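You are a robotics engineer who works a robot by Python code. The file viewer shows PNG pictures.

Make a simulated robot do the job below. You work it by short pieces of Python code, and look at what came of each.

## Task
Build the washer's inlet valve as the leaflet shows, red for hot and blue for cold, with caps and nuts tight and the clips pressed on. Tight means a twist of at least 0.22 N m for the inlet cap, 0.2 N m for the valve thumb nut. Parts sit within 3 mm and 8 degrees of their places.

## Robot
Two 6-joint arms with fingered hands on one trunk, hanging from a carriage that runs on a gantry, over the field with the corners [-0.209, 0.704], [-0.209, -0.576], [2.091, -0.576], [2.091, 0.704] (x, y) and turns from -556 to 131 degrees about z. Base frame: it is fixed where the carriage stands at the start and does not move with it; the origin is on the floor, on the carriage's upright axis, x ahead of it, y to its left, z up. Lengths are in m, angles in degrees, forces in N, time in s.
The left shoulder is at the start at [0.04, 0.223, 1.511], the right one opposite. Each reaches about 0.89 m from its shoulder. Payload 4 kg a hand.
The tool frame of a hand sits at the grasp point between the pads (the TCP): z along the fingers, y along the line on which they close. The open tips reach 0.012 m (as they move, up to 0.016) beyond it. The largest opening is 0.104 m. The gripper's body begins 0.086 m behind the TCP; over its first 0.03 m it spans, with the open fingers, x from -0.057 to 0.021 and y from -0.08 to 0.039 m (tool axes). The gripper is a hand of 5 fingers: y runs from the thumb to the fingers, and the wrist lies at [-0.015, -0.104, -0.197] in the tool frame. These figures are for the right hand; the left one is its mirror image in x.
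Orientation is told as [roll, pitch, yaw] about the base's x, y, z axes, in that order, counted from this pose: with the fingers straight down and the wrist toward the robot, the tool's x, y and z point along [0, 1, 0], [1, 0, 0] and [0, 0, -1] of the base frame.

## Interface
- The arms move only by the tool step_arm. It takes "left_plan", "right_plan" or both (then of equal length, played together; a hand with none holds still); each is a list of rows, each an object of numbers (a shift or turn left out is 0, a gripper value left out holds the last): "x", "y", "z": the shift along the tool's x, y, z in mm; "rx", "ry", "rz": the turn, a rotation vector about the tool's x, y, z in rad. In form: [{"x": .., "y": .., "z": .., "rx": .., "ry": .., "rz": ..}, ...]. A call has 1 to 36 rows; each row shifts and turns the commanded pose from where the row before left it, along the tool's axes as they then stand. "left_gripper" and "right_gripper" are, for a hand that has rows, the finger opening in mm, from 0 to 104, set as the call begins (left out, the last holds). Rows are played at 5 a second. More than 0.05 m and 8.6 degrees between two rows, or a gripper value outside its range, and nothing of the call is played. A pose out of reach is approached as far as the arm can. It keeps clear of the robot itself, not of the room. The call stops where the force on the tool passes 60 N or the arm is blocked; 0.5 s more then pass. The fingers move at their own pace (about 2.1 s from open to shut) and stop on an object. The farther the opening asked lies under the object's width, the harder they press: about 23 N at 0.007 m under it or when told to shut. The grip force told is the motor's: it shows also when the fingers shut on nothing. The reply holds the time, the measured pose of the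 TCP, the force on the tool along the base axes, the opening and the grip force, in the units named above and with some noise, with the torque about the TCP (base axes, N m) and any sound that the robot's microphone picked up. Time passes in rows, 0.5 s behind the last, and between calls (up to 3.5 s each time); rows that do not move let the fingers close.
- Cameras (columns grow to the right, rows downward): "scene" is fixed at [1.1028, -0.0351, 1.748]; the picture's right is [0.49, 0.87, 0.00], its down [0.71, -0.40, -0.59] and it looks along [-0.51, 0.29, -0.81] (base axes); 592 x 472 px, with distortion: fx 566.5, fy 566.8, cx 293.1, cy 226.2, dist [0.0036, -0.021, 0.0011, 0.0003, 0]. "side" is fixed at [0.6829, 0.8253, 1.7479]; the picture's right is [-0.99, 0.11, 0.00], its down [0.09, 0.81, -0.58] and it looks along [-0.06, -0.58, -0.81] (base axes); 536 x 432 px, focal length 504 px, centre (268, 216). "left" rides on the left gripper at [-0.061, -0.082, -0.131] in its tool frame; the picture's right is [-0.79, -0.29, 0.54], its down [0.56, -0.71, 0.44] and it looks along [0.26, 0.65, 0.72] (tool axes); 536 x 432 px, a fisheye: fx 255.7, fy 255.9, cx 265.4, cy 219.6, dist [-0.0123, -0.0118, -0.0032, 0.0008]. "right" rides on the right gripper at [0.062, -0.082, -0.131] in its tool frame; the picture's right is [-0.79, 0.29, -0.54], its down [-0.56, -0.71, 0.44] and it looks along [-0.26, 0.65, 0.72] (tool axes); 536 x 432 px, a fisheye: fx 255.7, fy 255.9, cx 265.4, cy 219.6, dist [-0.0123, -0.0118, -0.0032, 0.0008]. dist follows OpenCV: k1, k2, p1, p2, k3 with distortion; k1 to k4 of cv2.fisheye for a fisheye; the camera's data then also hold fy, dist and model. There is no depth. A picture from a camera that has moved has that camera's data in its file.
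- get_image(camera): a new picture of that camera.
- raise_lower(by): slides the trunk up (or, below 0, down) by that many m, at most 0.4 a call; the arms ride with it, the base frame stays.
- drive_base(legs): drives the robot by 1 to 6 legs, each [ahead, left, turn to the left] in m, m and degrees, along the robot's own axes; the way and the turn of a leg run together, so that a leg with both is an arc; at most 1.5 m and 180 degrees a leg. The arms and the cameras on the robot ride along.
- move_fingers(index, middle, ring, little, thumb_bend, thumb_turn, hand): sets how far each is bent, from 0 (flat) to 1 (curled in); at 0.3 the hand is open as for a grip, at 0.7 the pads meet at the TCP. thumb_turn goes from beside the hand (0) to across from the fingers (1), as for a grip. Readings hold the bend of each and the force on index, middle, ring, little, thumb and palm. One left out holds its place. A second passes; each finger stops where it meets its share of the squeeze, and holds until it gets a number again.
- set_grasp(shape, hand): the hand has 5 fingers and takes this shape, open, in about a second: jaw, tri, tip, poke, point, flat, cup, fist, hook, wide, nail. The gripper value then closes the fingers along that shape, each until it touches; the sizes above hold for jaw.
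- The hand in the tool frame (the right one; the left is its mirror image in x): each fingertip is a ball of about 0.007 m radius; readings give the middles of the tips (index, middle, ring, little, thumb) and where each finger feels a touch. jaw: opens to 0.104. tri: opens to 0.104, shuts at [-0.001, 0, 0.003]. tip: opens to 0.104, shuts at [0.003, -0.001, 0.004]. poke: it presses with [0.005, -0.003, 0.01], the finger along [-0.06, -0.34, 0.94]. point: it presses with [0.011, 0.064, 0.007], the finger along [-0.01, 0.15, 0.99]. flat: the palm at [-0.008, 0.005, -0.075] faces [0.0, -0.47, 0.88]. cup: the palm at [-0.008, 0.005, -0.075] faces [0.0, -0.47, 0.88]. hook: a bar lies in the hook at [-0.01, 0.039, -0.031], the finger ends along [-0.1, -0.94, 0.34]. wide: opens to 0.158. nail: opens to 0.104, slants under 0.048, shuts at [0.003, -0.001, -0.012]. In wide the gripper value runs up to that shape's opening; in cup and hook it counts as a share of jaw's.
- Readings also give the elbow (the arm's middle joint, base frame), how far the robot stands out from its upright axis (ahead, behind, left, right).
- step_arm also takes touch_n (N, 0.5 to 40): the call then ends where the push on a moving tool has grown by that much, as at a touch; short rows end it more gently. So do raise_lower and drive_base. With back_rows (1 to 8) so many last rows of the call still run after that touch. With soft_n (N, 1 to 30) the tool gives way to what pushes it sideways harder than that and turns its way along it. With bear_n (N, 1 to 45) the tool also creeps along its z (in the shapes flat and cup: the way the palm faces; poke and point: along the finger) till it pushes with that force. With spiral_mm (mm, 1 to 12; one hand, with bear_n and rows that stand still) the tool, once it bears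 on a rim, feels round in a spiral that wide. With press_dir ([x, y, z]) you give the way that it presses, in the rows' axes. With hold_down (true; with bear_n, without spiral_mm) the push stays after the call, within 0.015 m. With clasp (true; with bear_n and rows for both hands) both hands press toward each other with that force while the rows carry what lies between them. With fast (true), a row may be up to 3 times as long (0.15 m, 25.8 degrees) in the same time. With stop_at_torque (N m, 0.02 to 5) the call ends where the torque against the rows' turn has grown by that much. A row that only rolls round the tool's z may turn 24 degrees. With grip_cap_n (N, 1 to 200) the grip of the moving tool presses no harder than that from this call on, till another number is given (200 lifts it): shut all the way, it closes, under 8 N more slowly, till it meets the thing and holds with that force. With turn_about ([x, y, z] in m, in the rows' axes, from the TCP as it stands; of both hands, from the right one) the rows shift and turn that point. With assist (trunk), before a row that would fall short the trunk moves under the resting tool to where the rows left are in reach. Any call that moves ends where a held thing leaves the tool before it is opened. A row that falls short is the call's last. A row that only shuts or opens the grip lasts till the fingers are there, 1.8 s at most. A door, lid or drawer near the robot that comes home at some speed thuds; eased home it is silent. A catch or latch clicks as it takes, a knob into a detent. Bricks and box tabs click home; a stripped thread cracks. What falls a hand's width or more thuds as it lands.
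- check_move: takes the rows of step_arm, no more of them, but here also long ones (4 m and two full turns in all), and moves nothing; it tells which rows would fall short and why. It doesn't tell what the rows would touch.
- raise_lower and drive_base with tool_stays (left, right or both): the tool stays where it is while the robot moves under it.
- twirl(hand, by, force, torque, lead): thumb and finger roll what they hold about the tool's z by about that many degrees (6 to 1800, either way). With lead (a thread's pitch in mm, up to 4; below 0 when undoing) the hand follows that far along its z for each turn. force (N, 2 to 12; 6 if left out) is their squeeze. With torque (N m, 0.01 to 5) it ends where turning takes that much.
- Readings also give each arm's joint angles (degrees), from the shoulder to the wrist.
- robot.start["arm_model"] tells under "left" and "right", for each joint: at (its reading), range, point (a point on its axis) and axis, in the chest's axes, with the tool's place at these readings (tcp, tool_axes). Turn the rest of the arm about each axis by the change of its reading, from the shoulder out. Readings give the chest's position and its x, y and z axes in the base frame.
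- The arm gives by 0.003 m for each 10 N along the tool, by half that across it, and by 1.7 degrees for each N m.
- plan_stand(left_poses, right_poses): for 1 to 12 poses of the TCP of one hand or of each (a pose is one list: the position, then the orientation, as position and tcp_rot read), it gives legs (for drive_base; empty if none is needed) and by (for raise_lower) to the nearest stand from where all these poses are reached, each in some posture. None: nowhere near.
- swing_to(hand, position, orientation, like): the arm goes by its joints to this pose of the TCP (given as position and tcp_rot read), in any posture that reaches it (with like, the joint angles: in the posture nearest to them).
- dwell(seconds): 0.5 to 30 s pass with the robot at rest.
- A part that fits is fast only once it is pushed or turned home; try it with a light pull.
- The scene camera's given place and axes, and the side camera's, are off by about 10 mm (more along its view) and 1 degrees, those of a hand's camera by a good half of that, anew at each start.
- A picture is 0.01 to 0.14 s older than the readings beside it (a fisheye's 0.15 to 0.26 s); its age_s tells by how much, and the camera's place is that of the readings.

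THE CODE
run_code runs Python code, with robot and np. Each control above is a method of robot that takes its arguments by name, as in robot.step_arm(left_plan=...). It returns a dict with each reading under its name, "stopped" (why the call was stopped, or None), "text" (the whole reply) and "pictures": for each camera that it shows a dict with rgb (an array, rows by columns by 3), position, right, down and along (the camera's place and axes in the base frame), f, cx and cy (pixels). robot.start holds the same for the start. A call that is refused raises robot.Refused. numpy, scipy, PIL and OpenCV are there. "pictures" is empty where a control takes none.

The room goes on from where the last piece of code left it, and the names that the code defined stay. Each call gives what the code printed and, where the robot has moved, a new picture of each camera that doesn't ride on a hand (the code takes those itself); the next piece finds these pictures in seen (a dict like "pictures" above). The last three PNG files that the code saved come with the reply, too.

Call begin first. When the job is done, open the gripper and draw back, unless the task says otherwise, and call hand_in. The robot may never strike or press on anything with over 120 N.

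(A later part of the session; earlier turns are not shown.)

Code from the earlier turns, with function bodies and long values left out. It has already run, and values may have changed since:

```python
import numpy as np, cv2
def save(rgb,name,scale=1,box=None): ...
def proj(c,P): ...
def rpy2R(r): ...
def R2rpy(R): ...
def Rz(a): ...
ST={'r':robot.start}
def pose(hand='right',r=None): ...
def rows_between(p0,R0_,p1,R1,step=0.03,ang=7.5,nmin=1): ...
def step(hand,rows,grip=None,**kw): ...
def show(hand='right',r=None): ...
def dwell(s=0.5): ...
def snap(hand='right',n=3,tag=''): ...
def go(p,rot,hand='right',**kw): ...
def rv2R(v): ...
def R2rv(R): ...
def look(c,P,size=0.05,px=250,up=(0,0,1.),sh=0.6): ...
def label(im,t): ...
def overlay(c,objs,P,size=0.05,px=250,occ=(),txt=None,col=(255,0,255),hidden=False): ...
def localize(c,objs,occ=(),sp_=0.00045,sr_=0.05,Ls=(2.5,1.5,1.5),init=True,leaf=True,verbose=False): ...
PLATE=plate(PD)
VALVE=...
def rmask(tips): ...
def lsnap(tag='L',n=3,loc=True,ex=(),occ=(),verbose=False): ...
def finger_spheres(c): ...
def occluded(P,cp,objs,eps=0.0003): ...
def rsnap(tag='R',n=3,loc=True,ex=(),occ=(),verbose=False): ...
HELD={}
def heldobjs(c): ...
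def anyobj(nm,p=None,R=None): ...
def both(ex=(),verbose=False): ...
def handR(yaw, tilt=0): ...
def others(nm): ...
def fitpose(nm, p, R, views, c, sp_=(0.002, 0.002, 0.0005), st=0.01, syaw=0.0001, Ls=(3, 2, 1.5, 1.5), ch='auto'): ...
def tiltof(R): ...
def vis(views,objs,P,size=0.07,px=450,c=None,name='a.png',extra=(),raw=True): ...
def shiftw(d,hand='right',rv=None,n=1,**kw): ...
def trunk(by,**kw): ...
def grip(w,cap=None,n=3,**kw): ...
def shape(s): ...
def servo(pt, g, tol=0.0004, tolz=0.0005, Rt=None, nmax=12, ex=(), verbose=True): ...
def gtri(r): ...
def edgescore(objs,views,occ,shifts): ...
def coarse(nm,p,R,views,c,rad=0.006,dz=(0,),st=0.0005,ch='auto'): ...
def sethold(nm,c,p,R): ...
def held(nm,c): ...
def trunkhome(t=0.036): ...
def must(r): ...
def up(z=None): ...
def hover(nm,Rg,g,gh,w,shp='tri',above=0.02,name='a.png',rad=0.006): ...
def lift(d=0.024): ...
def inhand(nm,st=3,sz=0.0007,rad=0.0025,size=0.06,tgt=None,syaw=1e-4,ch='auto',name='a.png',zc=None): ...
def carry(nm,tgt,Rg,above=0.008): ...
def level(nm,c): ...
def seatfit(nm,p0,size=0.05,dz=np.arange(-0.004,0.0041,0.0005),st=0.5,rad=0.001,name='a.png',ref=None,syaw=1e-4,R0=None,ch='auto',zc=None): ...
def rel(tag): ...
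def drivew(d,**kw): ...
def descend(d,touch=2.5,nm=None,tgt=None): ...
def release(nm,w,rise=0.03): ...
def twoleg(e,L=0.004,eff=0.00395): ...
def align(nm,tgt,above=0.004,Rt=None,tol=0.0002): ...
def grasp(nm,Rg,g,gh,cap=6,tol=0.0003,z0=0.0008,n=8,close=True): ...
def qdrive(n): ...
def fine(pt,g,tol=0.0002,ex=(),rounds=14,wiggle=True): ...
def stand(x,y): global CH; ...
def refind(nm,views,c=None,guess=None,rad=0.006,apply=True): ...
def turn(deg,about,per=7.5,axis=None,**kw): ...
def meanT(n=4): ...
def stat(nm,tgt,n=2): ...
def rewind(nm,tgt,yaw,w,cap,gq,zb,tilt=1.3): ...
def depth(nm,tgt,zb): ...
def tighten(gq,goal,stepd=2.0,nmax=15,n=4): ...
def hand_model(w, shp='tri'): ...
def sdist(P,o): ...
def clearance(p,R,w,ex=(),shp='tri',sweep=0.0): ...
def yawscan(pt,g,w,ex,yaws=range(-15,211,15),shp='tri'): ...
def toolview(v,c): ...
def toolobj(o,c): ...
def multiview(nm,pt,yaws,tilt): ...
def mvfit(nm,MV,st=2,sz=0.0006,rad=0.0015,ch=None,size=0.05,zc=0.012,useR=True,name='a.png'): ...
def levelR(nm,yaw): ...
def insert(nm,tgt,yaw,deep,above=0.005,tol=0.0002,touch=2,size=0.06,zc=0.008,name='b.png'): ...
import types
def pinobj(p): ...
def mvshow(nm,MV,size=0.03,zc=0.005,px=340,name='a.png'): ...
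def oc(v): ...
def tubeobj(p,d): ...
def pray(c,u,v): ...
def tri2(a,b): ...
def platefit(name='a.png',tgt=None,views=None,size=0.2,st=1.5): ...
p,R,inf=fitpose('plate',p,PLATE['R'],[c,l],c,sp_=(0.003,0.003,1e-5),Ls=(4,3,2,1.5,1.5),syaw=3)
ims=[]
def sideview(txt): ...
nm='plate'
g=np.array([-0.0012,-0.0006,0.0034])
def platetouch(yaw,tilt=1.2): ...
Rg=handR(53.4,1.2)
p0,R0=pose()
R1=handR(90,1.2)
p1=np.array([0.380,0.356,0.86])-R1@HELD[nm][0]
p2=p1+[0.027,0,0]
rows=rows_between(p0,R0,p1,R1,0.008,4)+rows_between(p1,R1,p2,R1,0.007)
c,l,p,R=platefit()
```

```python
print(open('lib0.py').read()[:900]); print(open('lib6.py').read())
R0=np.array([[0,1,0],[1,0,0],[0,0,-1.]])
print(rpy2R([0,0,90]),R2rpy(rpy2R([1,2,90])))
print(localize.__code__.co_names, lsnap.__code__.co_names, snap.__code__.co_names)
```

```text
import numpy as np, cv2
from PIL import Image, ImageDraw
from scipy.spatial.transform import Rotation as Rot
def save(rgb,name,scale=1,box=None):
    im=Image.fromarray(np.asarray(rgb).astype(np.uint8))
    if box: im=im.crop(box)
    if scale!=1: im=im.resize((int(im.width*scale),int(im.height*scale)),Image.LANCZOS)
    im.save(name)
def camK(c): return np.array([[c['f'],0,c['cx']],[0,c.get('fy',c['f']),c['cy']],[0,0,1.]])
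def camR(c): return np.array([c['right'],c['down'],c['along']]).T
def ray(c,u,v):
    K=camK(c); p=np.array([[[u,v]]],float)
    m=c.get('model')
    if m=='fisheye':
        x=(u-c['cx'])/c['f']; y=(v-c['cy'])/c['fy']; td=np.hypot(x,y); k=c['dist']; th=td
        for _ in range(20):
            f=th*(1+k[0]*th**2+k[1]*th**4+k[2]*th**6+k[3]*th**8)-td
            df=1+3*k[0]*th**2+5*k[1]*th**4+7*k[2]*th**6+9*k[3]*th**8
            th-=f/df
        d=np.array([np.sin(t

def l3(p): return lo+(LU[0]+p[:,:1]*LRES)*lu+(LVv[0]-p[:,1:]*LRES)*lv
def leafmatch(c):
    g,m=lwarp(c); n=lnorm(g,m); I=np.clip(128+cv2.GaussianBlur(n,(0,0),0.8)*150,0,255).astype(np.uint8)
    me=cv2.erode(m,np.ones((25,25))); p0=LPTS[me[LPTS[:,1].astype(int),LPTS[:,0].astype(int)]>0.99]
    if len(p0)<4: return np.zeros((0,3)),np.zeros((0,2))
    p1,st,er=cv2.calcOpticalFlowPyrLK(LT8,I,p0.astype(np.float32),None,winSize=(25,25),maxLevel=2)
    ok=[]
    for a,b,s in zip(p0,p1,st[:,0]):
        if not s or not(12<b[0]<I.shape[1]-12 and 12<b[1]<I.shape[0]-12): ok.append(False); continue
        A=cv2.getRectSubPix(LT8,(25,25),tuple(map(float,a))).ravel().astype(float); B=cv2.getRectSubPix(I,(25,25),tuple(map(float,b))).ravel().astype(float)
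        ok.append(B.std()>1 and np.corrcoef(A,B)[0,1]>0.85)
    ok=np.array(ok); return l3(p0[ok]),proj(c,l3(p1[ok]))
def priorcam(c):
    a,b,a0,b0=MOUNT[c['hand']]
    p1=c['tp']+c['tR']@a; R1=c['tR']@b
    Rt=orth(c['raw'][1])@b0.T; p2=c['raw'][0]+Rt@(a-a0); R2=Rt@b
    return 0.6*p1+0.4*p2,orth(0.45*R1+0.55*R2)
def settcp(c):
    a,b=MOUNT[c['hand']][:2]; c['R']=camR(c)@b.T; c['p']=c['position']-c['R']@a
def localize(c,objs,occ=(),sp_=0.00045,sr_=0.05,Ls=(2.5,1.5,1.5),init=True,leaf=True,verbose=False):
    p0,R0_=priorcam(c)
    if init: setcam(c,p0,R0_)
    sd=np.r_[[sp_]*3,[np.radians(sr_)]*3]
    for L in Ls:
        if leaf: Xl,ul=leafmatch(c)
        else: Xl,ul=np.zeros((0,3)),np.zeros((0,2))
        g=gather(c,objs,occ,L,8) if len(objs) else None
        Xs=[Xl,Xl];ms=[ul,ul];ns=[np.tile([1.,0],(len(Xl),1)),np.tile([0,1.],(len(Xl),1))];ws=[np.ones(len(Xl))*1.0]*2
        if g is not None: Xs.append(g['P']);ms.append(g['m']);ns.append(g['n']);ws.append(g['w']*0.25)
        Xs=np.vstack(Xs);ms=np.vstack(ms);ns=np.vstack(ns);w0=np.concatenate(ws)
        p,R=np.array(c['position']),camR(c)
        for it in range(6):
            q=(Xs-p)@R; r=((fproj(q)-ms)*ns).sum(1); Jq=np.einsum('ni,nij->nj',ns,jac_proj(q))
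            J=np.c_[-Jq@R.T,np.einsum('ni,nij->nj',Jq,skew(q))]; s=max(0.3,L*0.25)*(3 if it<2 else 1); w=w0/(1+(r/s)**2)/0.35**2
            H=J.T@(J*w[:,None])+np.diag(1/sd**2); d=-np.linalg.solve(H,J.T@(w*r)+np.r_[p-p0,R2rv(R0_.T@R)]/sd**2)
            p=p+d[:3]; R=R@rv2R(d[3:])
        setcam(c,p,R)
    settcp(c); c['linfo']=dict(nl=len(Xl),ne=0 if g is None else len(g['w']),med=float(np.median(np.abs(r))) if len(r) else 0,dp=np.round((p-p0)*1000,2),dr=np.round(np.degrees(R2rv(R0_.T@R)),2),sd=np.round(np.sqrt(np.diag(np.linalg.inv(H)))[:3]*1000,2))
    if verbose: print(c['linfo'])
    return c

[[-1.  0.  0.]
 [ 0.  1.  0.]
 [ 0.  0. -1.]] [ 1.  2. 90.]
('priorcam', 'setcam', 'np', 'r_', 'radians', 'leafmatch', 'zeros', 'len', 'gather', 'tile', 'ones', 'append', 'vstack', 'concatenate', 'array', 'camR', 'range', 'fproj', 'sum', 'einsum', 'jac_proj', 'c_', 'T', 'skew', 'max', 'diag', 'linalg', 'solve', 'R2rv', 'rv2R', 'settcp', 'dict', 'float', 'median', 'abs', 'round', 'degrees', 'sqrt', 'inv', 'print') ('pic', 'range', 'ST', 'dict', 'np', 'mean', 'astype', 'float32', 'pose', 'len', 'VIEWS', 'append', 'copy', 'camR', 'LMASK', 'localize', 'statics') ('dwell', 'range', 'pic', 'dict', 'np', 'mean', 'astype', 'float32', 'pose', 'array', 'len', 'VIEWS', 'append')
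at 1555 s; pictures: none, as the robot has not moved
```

```python
import dis
def gl(code):
    s={i.argval for i in dis.get_instructions(code) if i.opname=='LOAD_GLOBAL'}
    for k in code.co_consts:
        if isinstance(k,types.CodeType): s|=gl(k)
    return s
need=set(); todo=['rsnap','lsnap','both','fitpose','insert','hover','grasp','fine','stand','go','mvfit','multiview','seatfit','inhand','tighten','rewind','stat','clearance','servo','turn','release']
seen_=set()
while todo:
    f=todo.pop()
    if f in seen_: continue
    seen_.add(f)
    for n in gl(globals()[f].__code__):
        if n in globals():
            if isinstance(globals()[n],types.FunctionType) and globals()[n].__globals__ is globals(): todo.append(n)
            else: need.add(n)
print(sorted(need)); print(sorted(seen_))
HELD.clear(); c=rsnap(ex=('plate',)); HELD['plate']=(np.array([-0.0015,-0.001,0.0125]),handR(53.4,1.4).T@Rz(-36.6))
c,l,p,R=platefit(); print(p)
pa,Ra=pose(); R1=handR(90,1.2); p1=np.array([0.380,0.356,0.86])-R1@HELD[nm][0]; p1[2]=pa[2]; p2=p1+[0.027,0,0]
pm=p1.copy(); rows=rows_between(pa,Ra,pm,Ra,0.008,4)+rows_between(pm,Ra,p1,R1,0.008,4)+rows_between(p1,R1,p2,R1,0.007)
print(len(rows)); step('right',rows,bear_n=2); show()
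c,l,p,R=platefit(name='b.png'); print(p)
```

```text
['CHAN', 'DIM', 'EXTRA', 'FC', 'FF', 'FK_', 'HELD', 'HM', 'Image', 'LATU', 'LATV', 'LMASK', 'LP', 'LPTS', 'LRES', 'LT8', 'LU', 'LVv', 'MOUNT', 'PART', 'PD', 'PLATE', 'R0', 'Rot', 'SHAPE', 'ST', 'TIGHT', 'VALID', 'VALVE', 'VIEWS', 'ZS', 'ZT', 'cv2', 'lo', 'lu', 'lv', 'np', 'robot']
['B_', 'C_', 'OBJ', 'R2rpy', 'R2rv', 'Rz', '_occ0', 'anyobj', 'both', 'camR', 'chk', 'chroma', 'clearance', 'coarse', 'descend', 'drivew', 'dwell', 'edges', 'edgescore', 'fine', 'finger_spheres', 'fitmodel', 'fitpose', 'fproj', 'gather', 'go', 'grasp', 'gray', 'grip', 'handR', 'hand_model', 'held', 'heldobjs', 'hover', 'inhand', 'inmask', 'insert', 'jac_proj', 'kind', 'l3', 'label', 'leafmatch', 'levelR', 'lnorm', 'localize', 'look', 'lsnap', 'lwarp', 'meanT', 'measure', 'move', 'multiview', 'must', 'mvfit', 'occluded', 'orth', 'others', 'overlay', 'pic', 'plate', 'pobj', 'pose', 'priorcam', 'proj', 'refind', 'release', 'rewind', 'rmask', 'rows_between', 'rpy2R', 'rsnap', 'rv2R', 'save', 'sdist', 'seatfit', 'servo', 'setcam', 'sethold', 'settcp', 'shape', 'shiftw', 'show', 'skew', 'snap', 'stand', 'stat', 'statics', 'step', 'tighten', 'tile', 'tiltof', 'toolobj', 'toolview', 'trunk', 'turn', 'up', 'upd', 'vcam', 'vis']
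plate d [ 2.18 -0.57 -0.9 ] tilt [ 0.9 -0.5] yaw 53.01 sd [0.08 0.08 0.09 0.14 0.16 0.1 ] 404 0.23
 in tool [-2.35 -3.12 13.31] [ 1.36 -0.1   0.37]
[0.4077 0.3556 0.8594]
22
right p [0.4051, 0.3587, 0.8757] rot [0.2, -1.5, 90.1] F [-1.7, 0.1, 2.4] T [0.0, 0.0, -0.01] w 0.0377 gf 4.9 ff [3.0, 2.2, 0.0, 0.0, 5.1, 0.0] q [4.9, 7.0, 0.0, 72.5, 8.9, -39.1, -2.4]
plate d [-0.84 -0.24 -1.09] tilt [-0.2  0.4] yaw 1.38 sd [0.07 0.09 0.11 0.22 0.1  0.1 ] 427 0.16
 in tool [-1.51 -3.38 14.4 ] [ 1.93 -0.39 -1.23]
[0.406  0.3558 0.8598]
at 1561 s; pictures: scene, side, a.png, b.png
```

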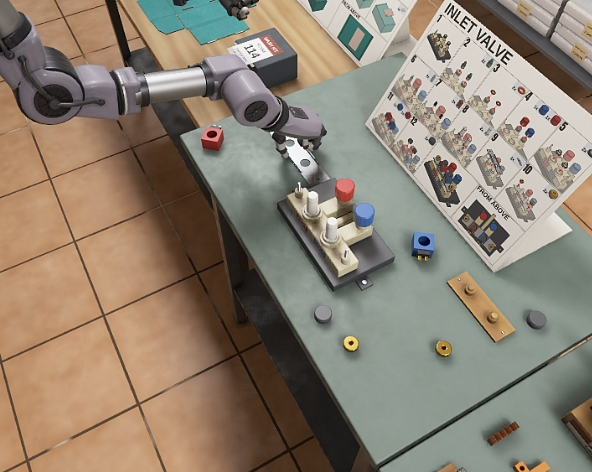

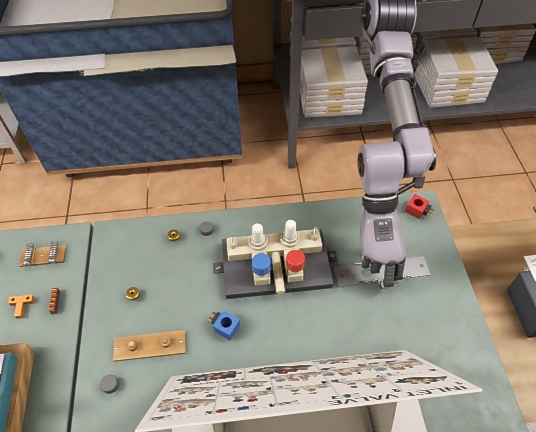

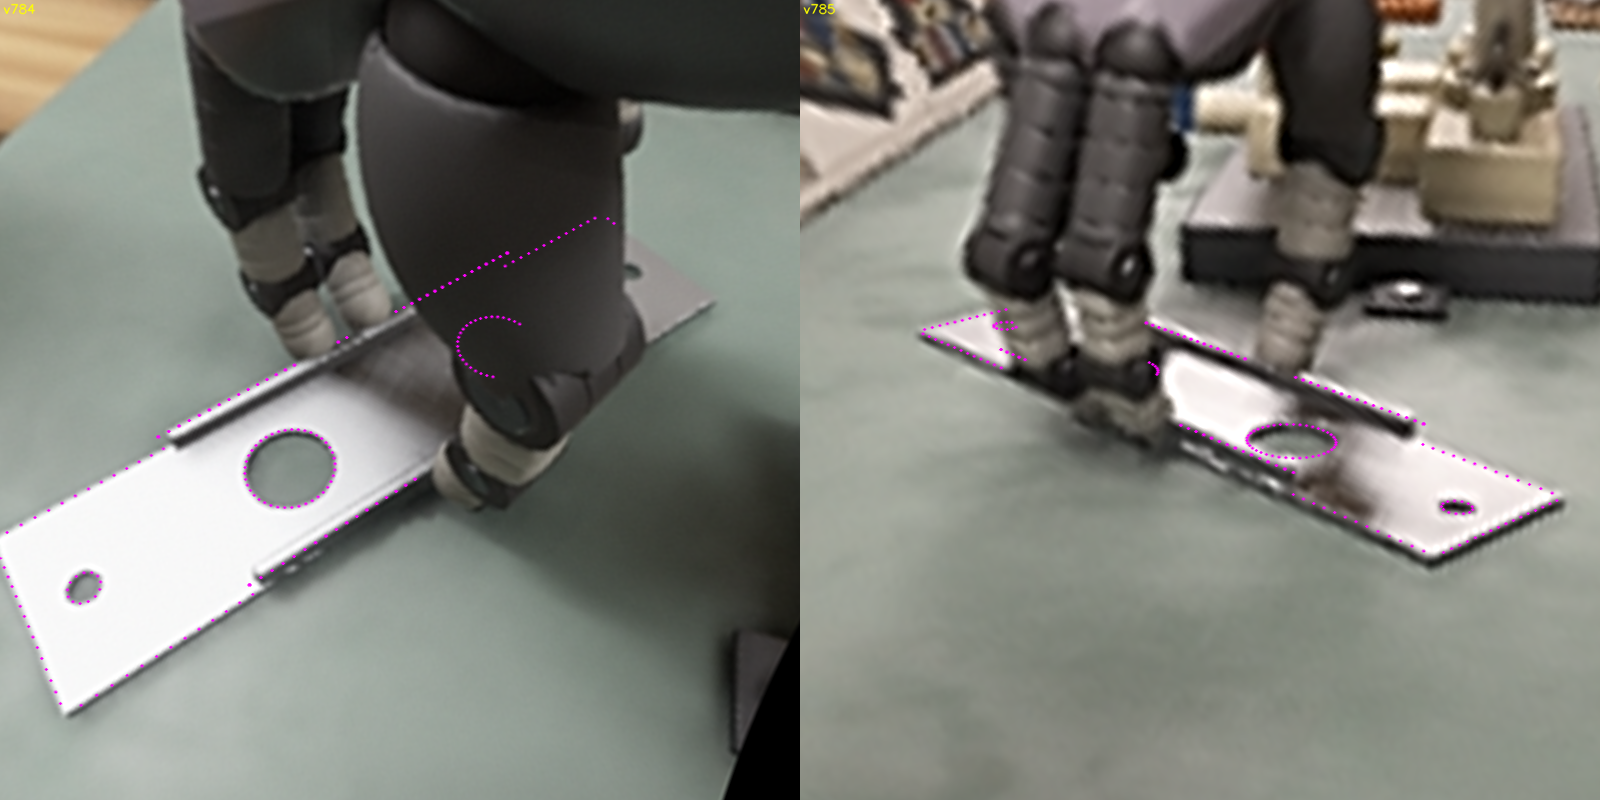

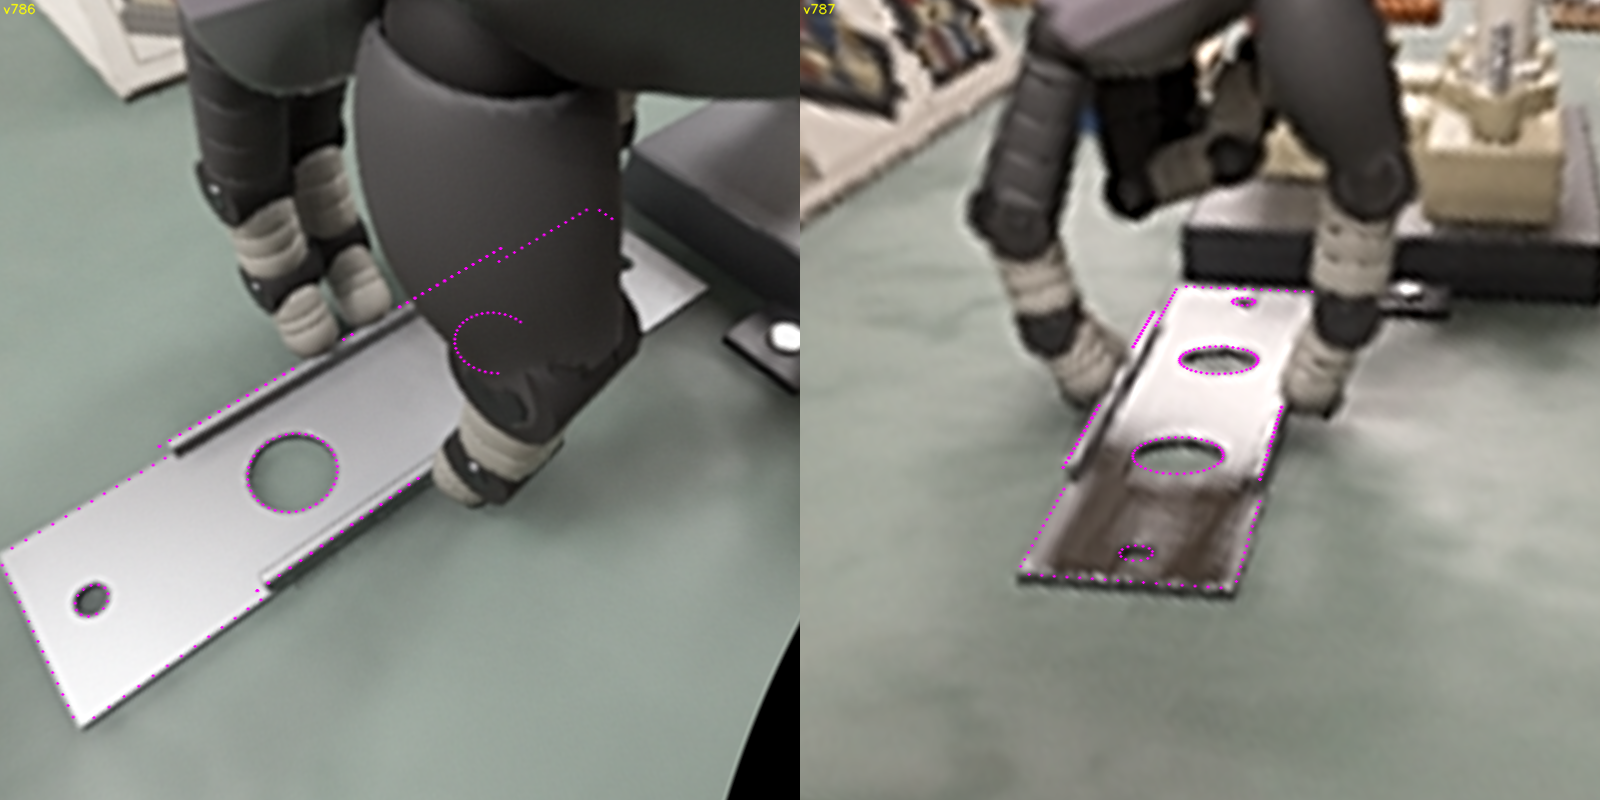

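```python
release(nm,54,0.008); PLATE['p'][2]=0.86; PLATE['R']=Rz(1.4); trunkhome()
Rg=handR(91.4,0); gp=PLATE['p']+PLATE['R']@[0.03,0,0.009]
shiftw([0,0,0.012]); c=servo(gp+[0,0,0.008],g,tol=0.001,tolz=0.0015,Rt=Rg,nmax=4,ex=(nm,))
c=descend(0.014,4); print('ball centres over table',np.round(((c['p']+np.array(c['tips'])@c['R'].T)[[0,1,4],2]-0.8605)*1000,1),R2rpy(c['R']))
pa,Ra=pose(); piv=PLATE['p']+PLATE['R']@[-0.094,0,0.0005]+(pa-c['p'])
def piv_pose(deg,dx):
    Q=rv2R(PLATE['R']@[0,-np.radians(deg),0]); return piv+Q@(pa-piv)+[dx,0,0],Q@Ra
P1=piv_pose(9,0); P2=piv_pose(9,0.031); P3=piv_pose(6.7,0.031)
rows=rows_between(pa,Ra,*P1,0.011,4.6)+rows_between(*P1,*P2,0.011)+rows_between(*P2,*P3,0.003,1.3); print(len(rows))
grip(0,cap=12,n=4,bear_n=3); show()
step('right',rows); show()
c,l=both(ex=(nm,)); Q=rv2R(PLATE['R']@[0,-np.radians(6.5),0]); pv=PLATE['p']+PLATE['R']@[-0.094,0,0.0]
sethold(nm,c,pv+Q@(PLATE['p']-pv)+[0.031,0,0],Q@PLATE['R']); c,l,p,R=platefit(views=(c,l)); print(p)
```

```text
err [ 29.83  -1.58 -13.62];  err [-0.86  0.4  -0.89];  err [0.19 0.24 0.32];  err [-0.01  0.08  0.12];
STOPPED: the force on the tool changed by as much as was asked; the commanded pose is now the measured one
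F [0.31, -0.2, 0.2] ff [0.0, 0.3, 0.0, 0.0, 0.1, 0.0]
ball centres over table [7.9 6.5 8.4] [-0.1191 -0.0641 91.0812]
7
right p [0.4349, 0.3581, 0.8709] rot [-0.2, -0.1, 91.2] F [-0.5, 0.0, 2.0] T [0.01, 0.04, 0.01] w 0.0367 gf 11.4 ff [7.5, 5.5, 0.0, 0.0, 12.9, 0.0] q [6.2, 10.7, 0.0, 70.8, 14.3, -40.4, -5.8]
right p [0.464, 0.3584, 0.8869] rot [-6.9, -0.2, 91.2] F [-0.3, -2.3, 2.1] T [-0.01, -0.04, 0.01] w 0.0365 gf 12.6 ff [5.4, 5.3, 0.1, 0.1, 11.9, 0.1] q [5.5, 11.6, 0.0, 72.5, 6.9, -40.9, -3.5]
plate d [ 0.03 -0.24  0.21] tilt [-6.8  0.7] yaw 0.64 sd [0.07 0.07 0.11 0.18 0.1  0.08] 532 0.18
 in tool [28.79 -2.48 11.6 ] [ 1.07 -0.02  0.45]
[0.4364 0.3555 0.8709]
at 1576 s; pictures: scene, side, a.png
```

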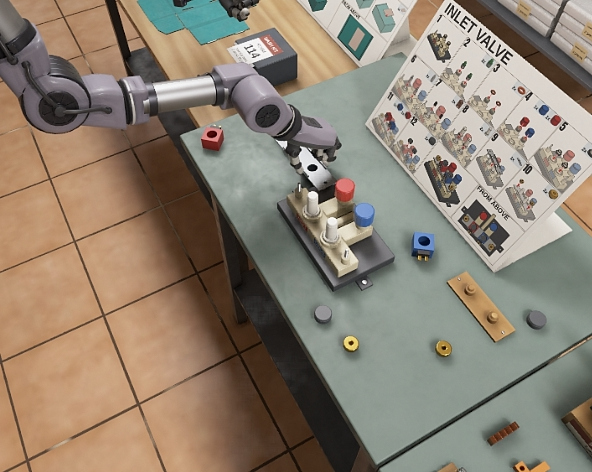

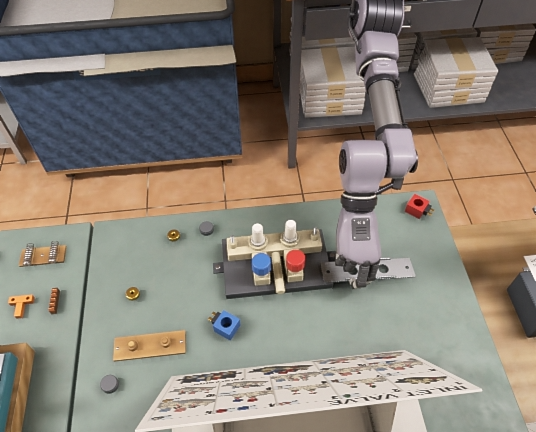

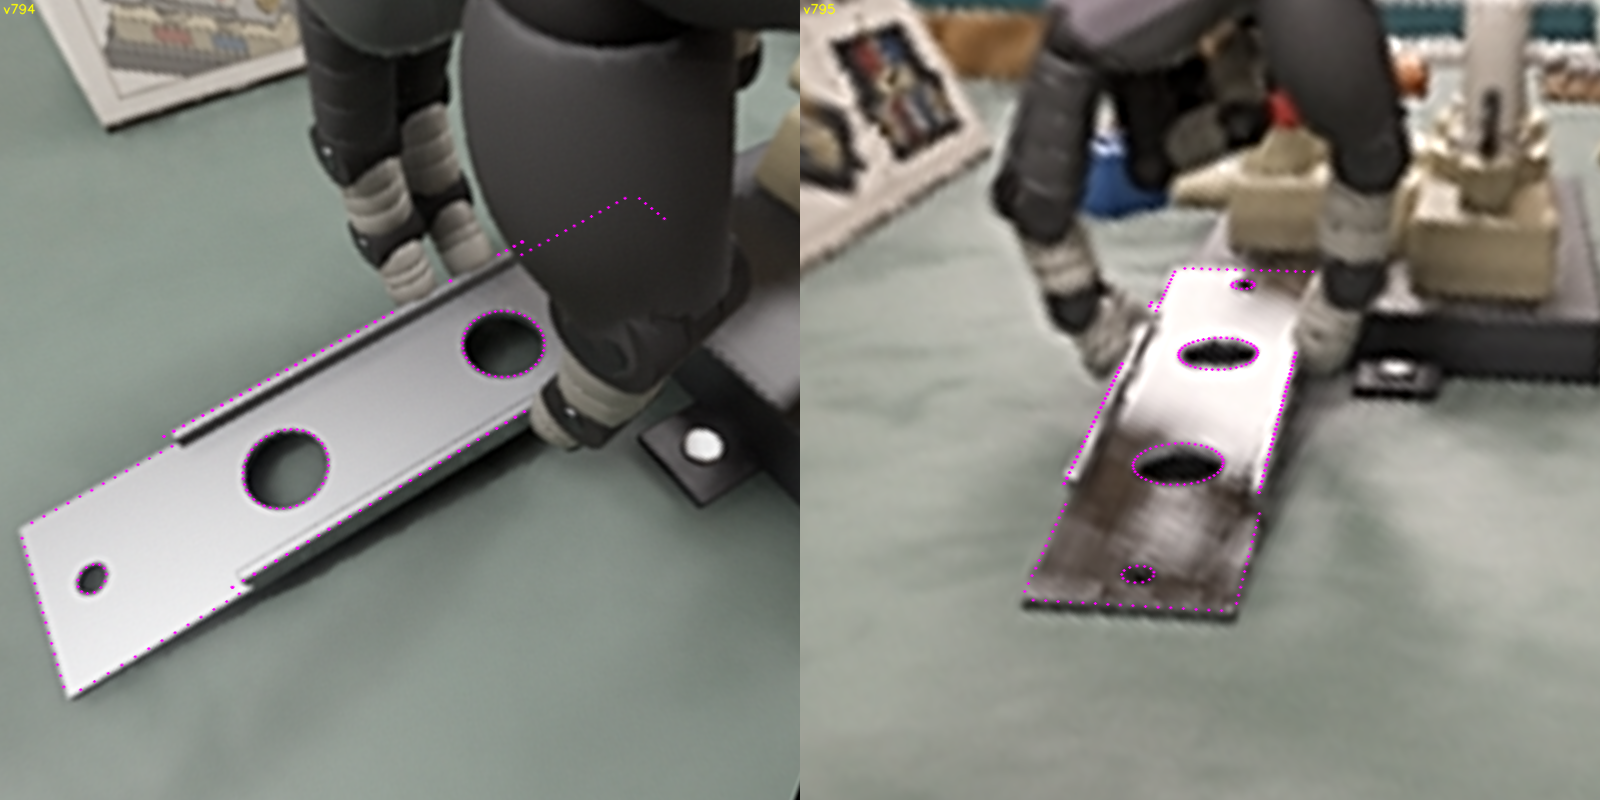

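```python
grip(54,n=5); HELD.clear(); PLATE['p']=p; PLATE['R']=R
stand_=None
c,l=both(ex=(nm,)); p,R,inf=fitpose(nm,p,R,[c,l],c,sp_=(0.001,0.001,0.001),st=1,Ls=(3,2,1.5,1.2),syaw=1.5); print(p,tiltof(R),np.degrees(np.arctan2(R[1,0],R[0,0])),inf['n'],inf['rms'])
PLATE['p']=p; PLATE['R']=R
Rrel=rv2R([0,-np.radians(4.5),0])@handR(90,1.0)     # hand in the plate's frame
Rg=R@Rrel; g=np.array([-0.0008,-0.0008,0.0034]); gp=p+R@[0,0,0.0037]
print(R2rpy(Rg),gp)
must(go(gp+[0,0,0.006]-Rg@g,Rg,step_=0.01))
c=servo(gp+[0,0,0.003],g,tol=0.0007,tolz=0.001,Rt=Rg,nmax=4,ex=(nm,))
c=descend((c['p']+c['R']@g-gp)[2],3)
print('ball centres in plate frame',np.round((c['p']+np.array(c['tips'])@c['R'].T-p)[[0,1,4]]@R*1000,1).tolist())
l=lsnap(ex=(nm,)); vis([c,l],[anyobj(nm)],p+[0,0,0.005],0.12,px=700,c=c,raw=False)
```

```text
[0.4364 0.3554 0.8708] [-6.9  0.7] 0.7162117655431802 622 0.17217816694276158
[-11.3584  -0.1996  90.8192] [0.4359 0.3555 0.8745]
  err [ 0.15 -1.3  -2.94];  err [-0.29  0.05 -0.9 ];  err [-0.76  0.04 -0.51];  err [-0.77  0.11 -0.42];
F [0.01, -0.2, 0.37] ff [0.0, 0.0, 0.0, 0.0, 0.0, 0.0]
ball centres in plate frame [[-8.9, 35.5, 1.9], [9.1, 34.2, 3.5], [-0.4, -34.7, 2.9]]
at 1585 s; pictures: scene, side, a.png
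```

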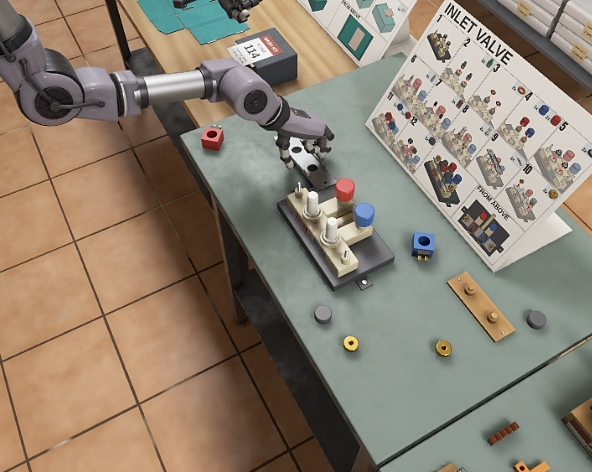

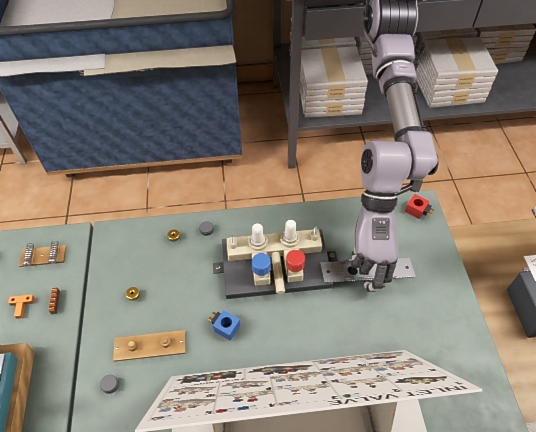

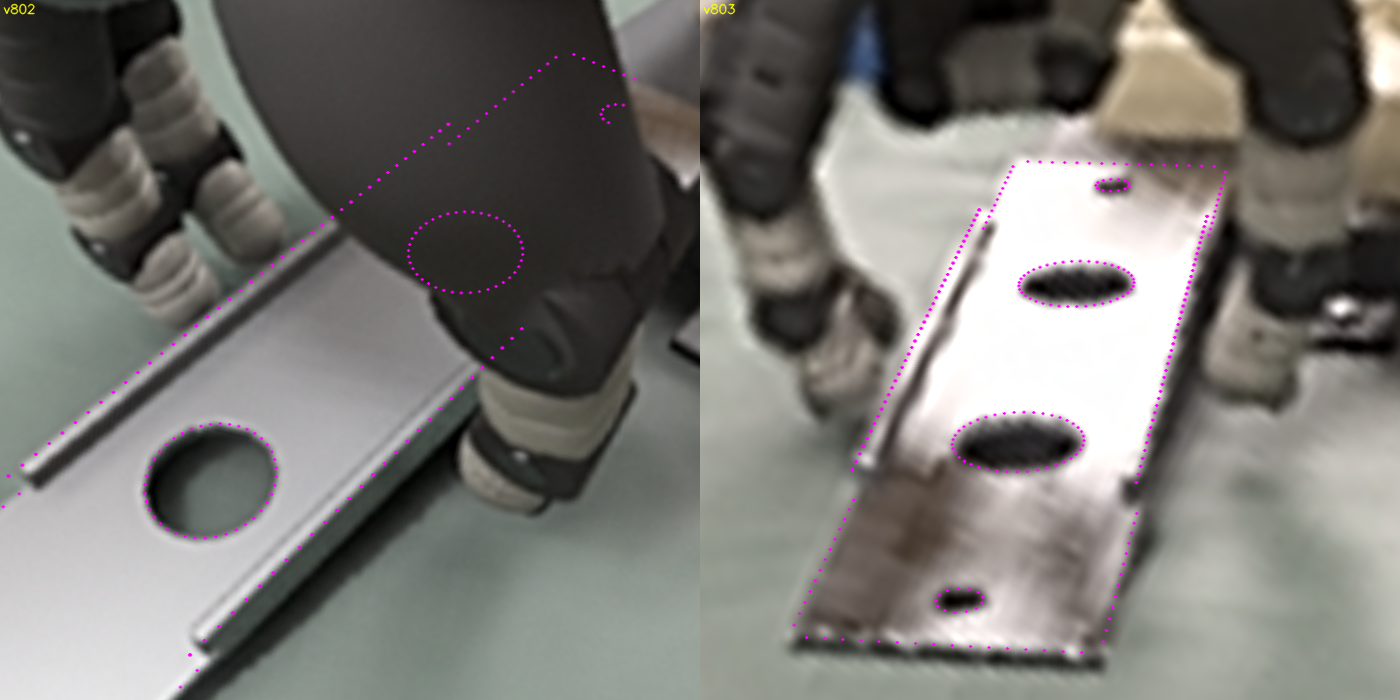

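```python
trunk(0.0008); grip(0,cap=14,n=8); show(); c=rsnap(ex=(nm,)); sethold(nm,c,PLATE['p'],PLATE['R']); c,l,p,R=platefit()
trunk(0.005)
for i in range(4):
    r=dwell(0.5 if i==0 else 8); print(r['right_mean force'],r['right_finger forces'],r['right_width']); c,l,p,R=platefit()
print('ball centres in plate frame',np.round((c['p']+np.array(c['tips'])@c['R'].T-p)[[0,1,4]]@R*1000,1).tolist())
```

```text
right p [0.4342, 0.3555, 0.8783] rot [-11.2, 0.0, 91.0] F [0.6, 0.3, -0.5] T [0.01, 0.01, 0.02] w 0.039 gf 14.0 ff [6.8, 6.5, 0.1, 0.1, 13.3, 0.0] q [4.8, 6.2, 0.0, 71.9, -5.7, -39.7, 0.9]
plate d [-0.38 -0.07 -0.06] tilt [-6.9  0.5] yaw 0.54 sd [0.07 0.09 0.12 0.2  0.1  0.09] 482 0.21
 in tool [ 0.42 -0.66  7.23] [0.69 4.24 0.35]
[0.17, 0.08, -2.08] [6.5, 6.8, 0.0, 0.0, 13.1, 0.0] 0.039
plate d [ 0.22  0.05 -0.22] tilt [-7.8  0.7] yaw 1.13 sd [0.07 0.08 0.12 0.21 0.11 0.09] 492 0.21
 in tool [ 0.25 -0.62  7.49] [ 0.92  3.41 -0.18]
[0.0, -0.07, -1.99] [6.3, 6.6, 0.0, 0.0, 12.7, 0.0] 0.0385
plate d [ 0.12 -0.16 -0.13] tilt [-7.2  0.6] yaw 1.47 sd [0.07 0.08 0.12 0.21 0.11 0.09] 488 0.22
 in tool [ 0.16 -0.78  7.64] [ 0.78  4.   -0.51]
[0.04, 0.05, -1.98] [6.2, 6.5, 0.0, 0.0, 12.7, 0.0] 0.0385
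plate d [-0.18  0.03  0.06] tilt [-7.3  0.6] yaw 1.02 sd [0.07 0.09 0.12 0.21 0.11 0.1 ] 487 0.24
 in tool [ 0.32 -0.75  7.54] [ 0.76  3.91 -0.07]
[0.01, 0.01, -1.97] [5.5, 7.3, 0.1, 0.0, 12.9, 0.1] 0.0385
plate d [ 0.31  0.06 -0.26] tilt [-8.5  1. ] yaw 1.27 sd [0.07 0.08 0.11 0.21 0.1  0.09] 475 0.17
 in tool [ 0.06 -0.69  7.86] [ 1.21  2.69 -0.32]
ball centres in plate frame [[-7.7, 27.2, 4.4], [10.4, 26.2, 5.1], [0.5, -26.8, 3.8]]
at 1616 s; pictures: scene, side, a.png
```

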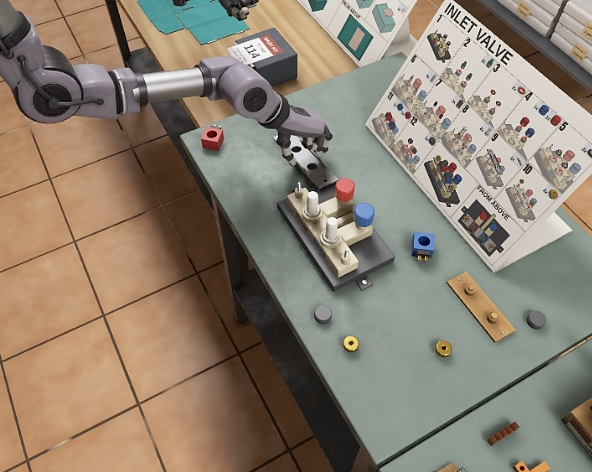

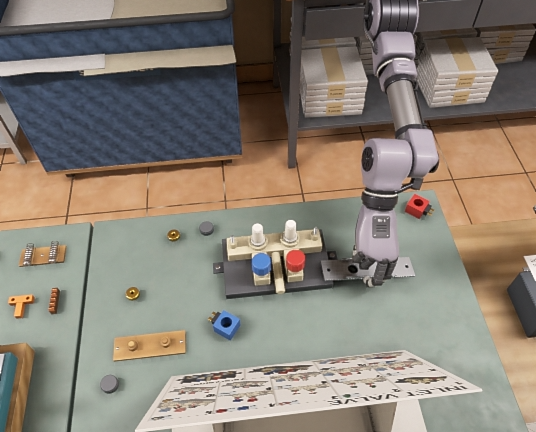

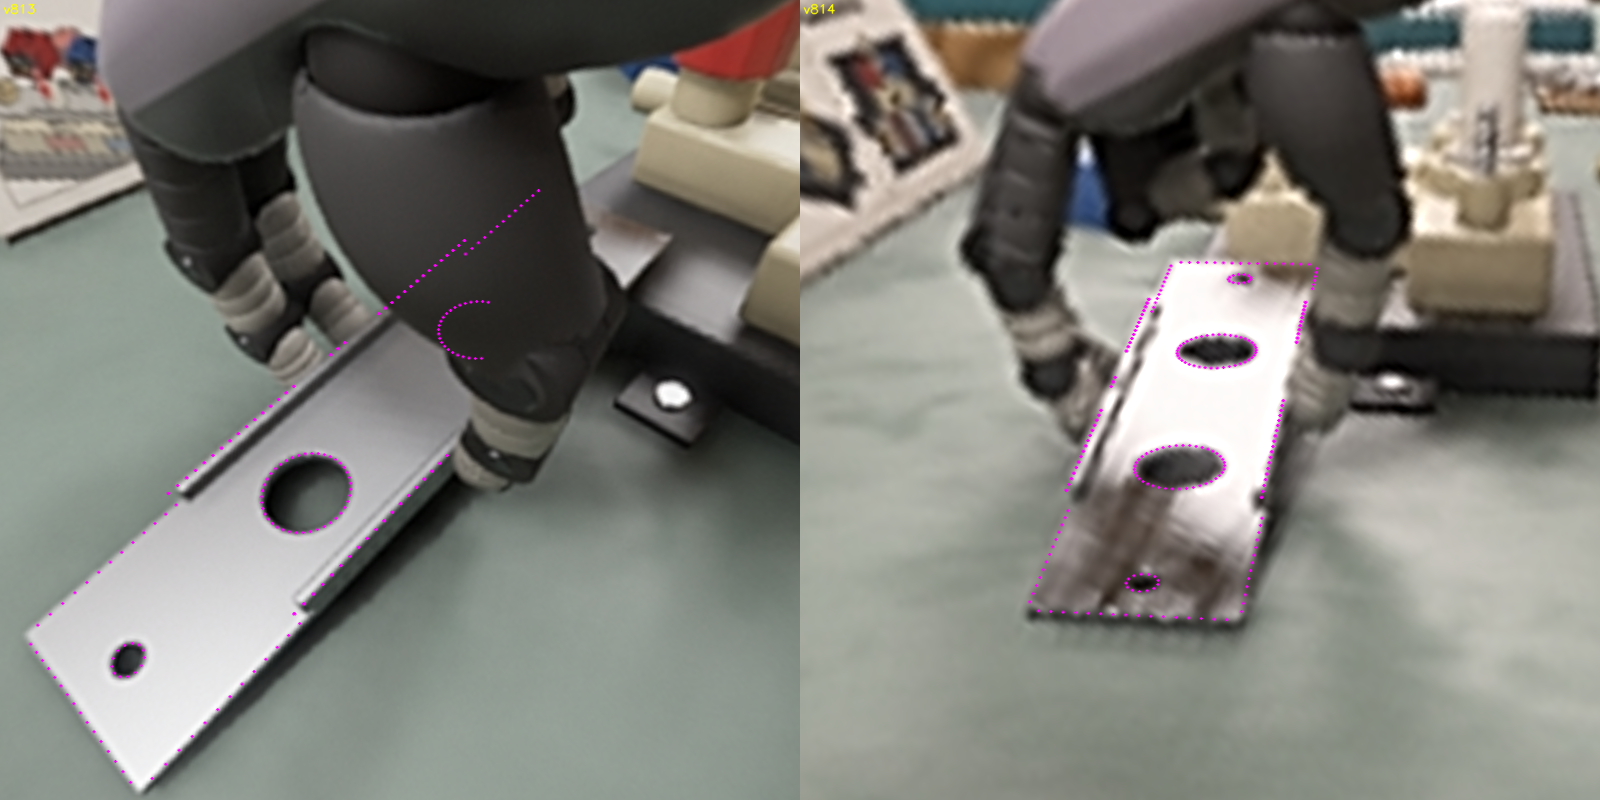

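```python
CEN=np.array([0.6161,0.2875-0.0001,0.9195]); Rpl=np.eye(3)
Rp=Rpl@HELD[nm][1].T
must(shiftw([0,0,0.02],n=2)); trunkhome()
must(go(np.array([0.41,0.33,0.985])-Rp@HELD[nm][0],Rp,step_=0.015,ang=3))
stand(0.32,-0.125); print(pose()[0])
must(go(np.array([CEN[0],CEN[1],0.970])-Rp@HELD[nm][0],Rp,step_=0.012))
c,l,p,R=platefit(); print((p-CEN)*1000); show()
```

```text
[0.6491 0.3526 0.9929]
plate d [-0.29  0.66 -0.58] tilt [ 0.7 -0.6] yaw -0.28 sd [0.07 0.08 0.08 0.19 0.08 0.09] 432 0.28
 in tool [ 0.38 -0.05  8.44] [ 0.48  3.2  -0.24]
[ 0.0524 -1.404  50.9831]
right p [0.617, 0.2862, 0.9784] rot [-2.5, -1.0, 89.5] F [0.6, -0.3, -1.9] T [0.01, 0.0, -0.02] w 0.0367 gf 14.0 ff [6.2, 6.4, 0.1, 0.0, 12.5, 0.0] q [-13.4, 3.8, 0.0, 109.2, -0.3, -57.8, 2.3]
at 1624 s; pictures: scene, side, a.png
```

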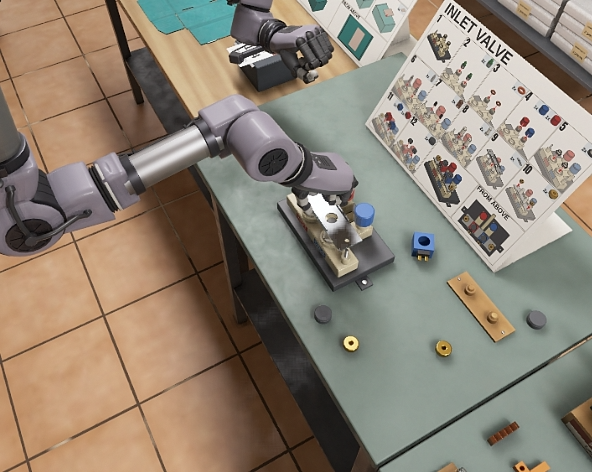

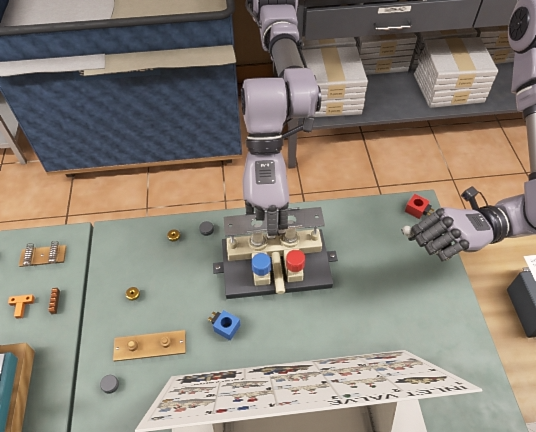

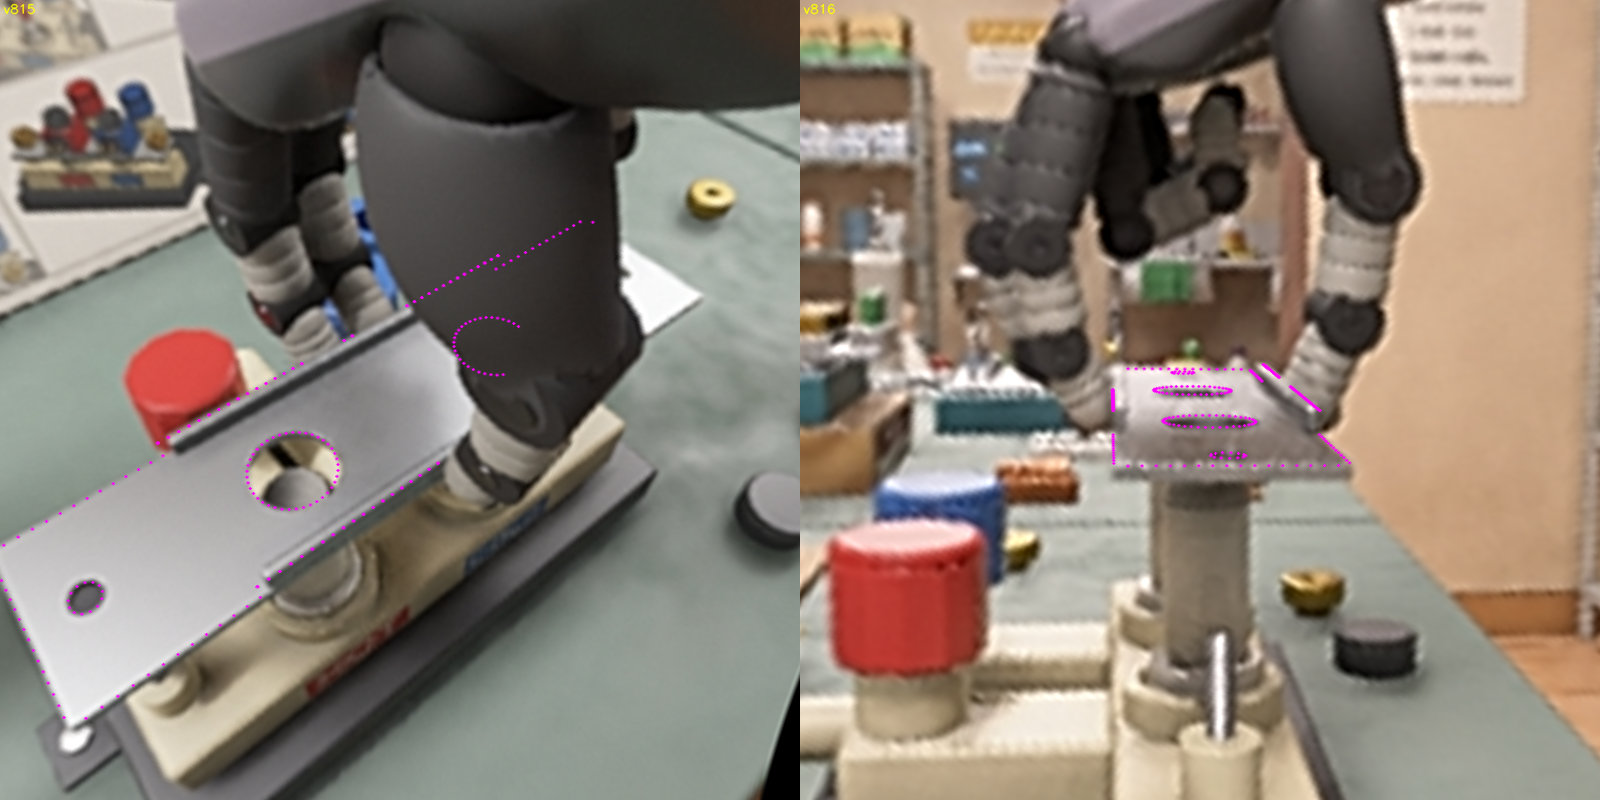

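```python
Rp=Rz(0.25)@HELD[nm][1].T; tg=CEN+[-0.0001,-0.0002,0.050]
c=rsnap(); rv=R2rv(Rp@c['R'].T); print(np.degrees(rv))
shiftw(tg-(c['p']+Rp@HELD[nm][0]),rv=rv)
c=fine(tg,HELD[nm][0],tol=0.0003,rounds=6)
c,l,p,R=platefit(); print((p-CEN)*1000)
ok=np.hypot(*(p-tg)[:2])<0.0006 and abs(np.degrees(np.arctan2(R[1,0],R[0,0]))-0.25)<0.6
if ok:
    c=descend(p[2]-0.946,2.0,nm,CEN); c,l,p,R=platefit(name='b.png'); print((p-CEN)*1000)
```

```text
[-0.5737 -0.6731  0.5241]
fine [[-0.05, -0.59], [-0.87, 0.18], [0.19, 0.17]] -> [ 0.19  0.17 -0.1 ]
plate d [-0.11 -0.12 -0.1 ] tilt [-0.1  0.5] yaw -0.19 sd [0.07 0.07 0.07 0.18 0.08 0.09] 440 0.22
 in tool [ 0.5  -0.17  8.54] [1.09 3.3  0.16]
[-0.3056 -0.5086 50.0225]
F [-0.03, 0.0, -2.14] ff [6.5, 6.8, 0.0, 0.0, 13.1, 0.0] bottom-tgt [-0.24 -0.44 26.71]
plate d [-0.04  0.09  0.12] tilt [-0.5  0.3] yaw -0.10 sd [0.08 0.08 0.1  0.2  0.1  0.09] 343 0.2
 in tool [ 0.54 -0.07  8.41] [0.82 2.92 0.09]
[-0.2608 -0.3533 26.8134]
at 1632 s; pictures: scene, side, a.png, b.png
```

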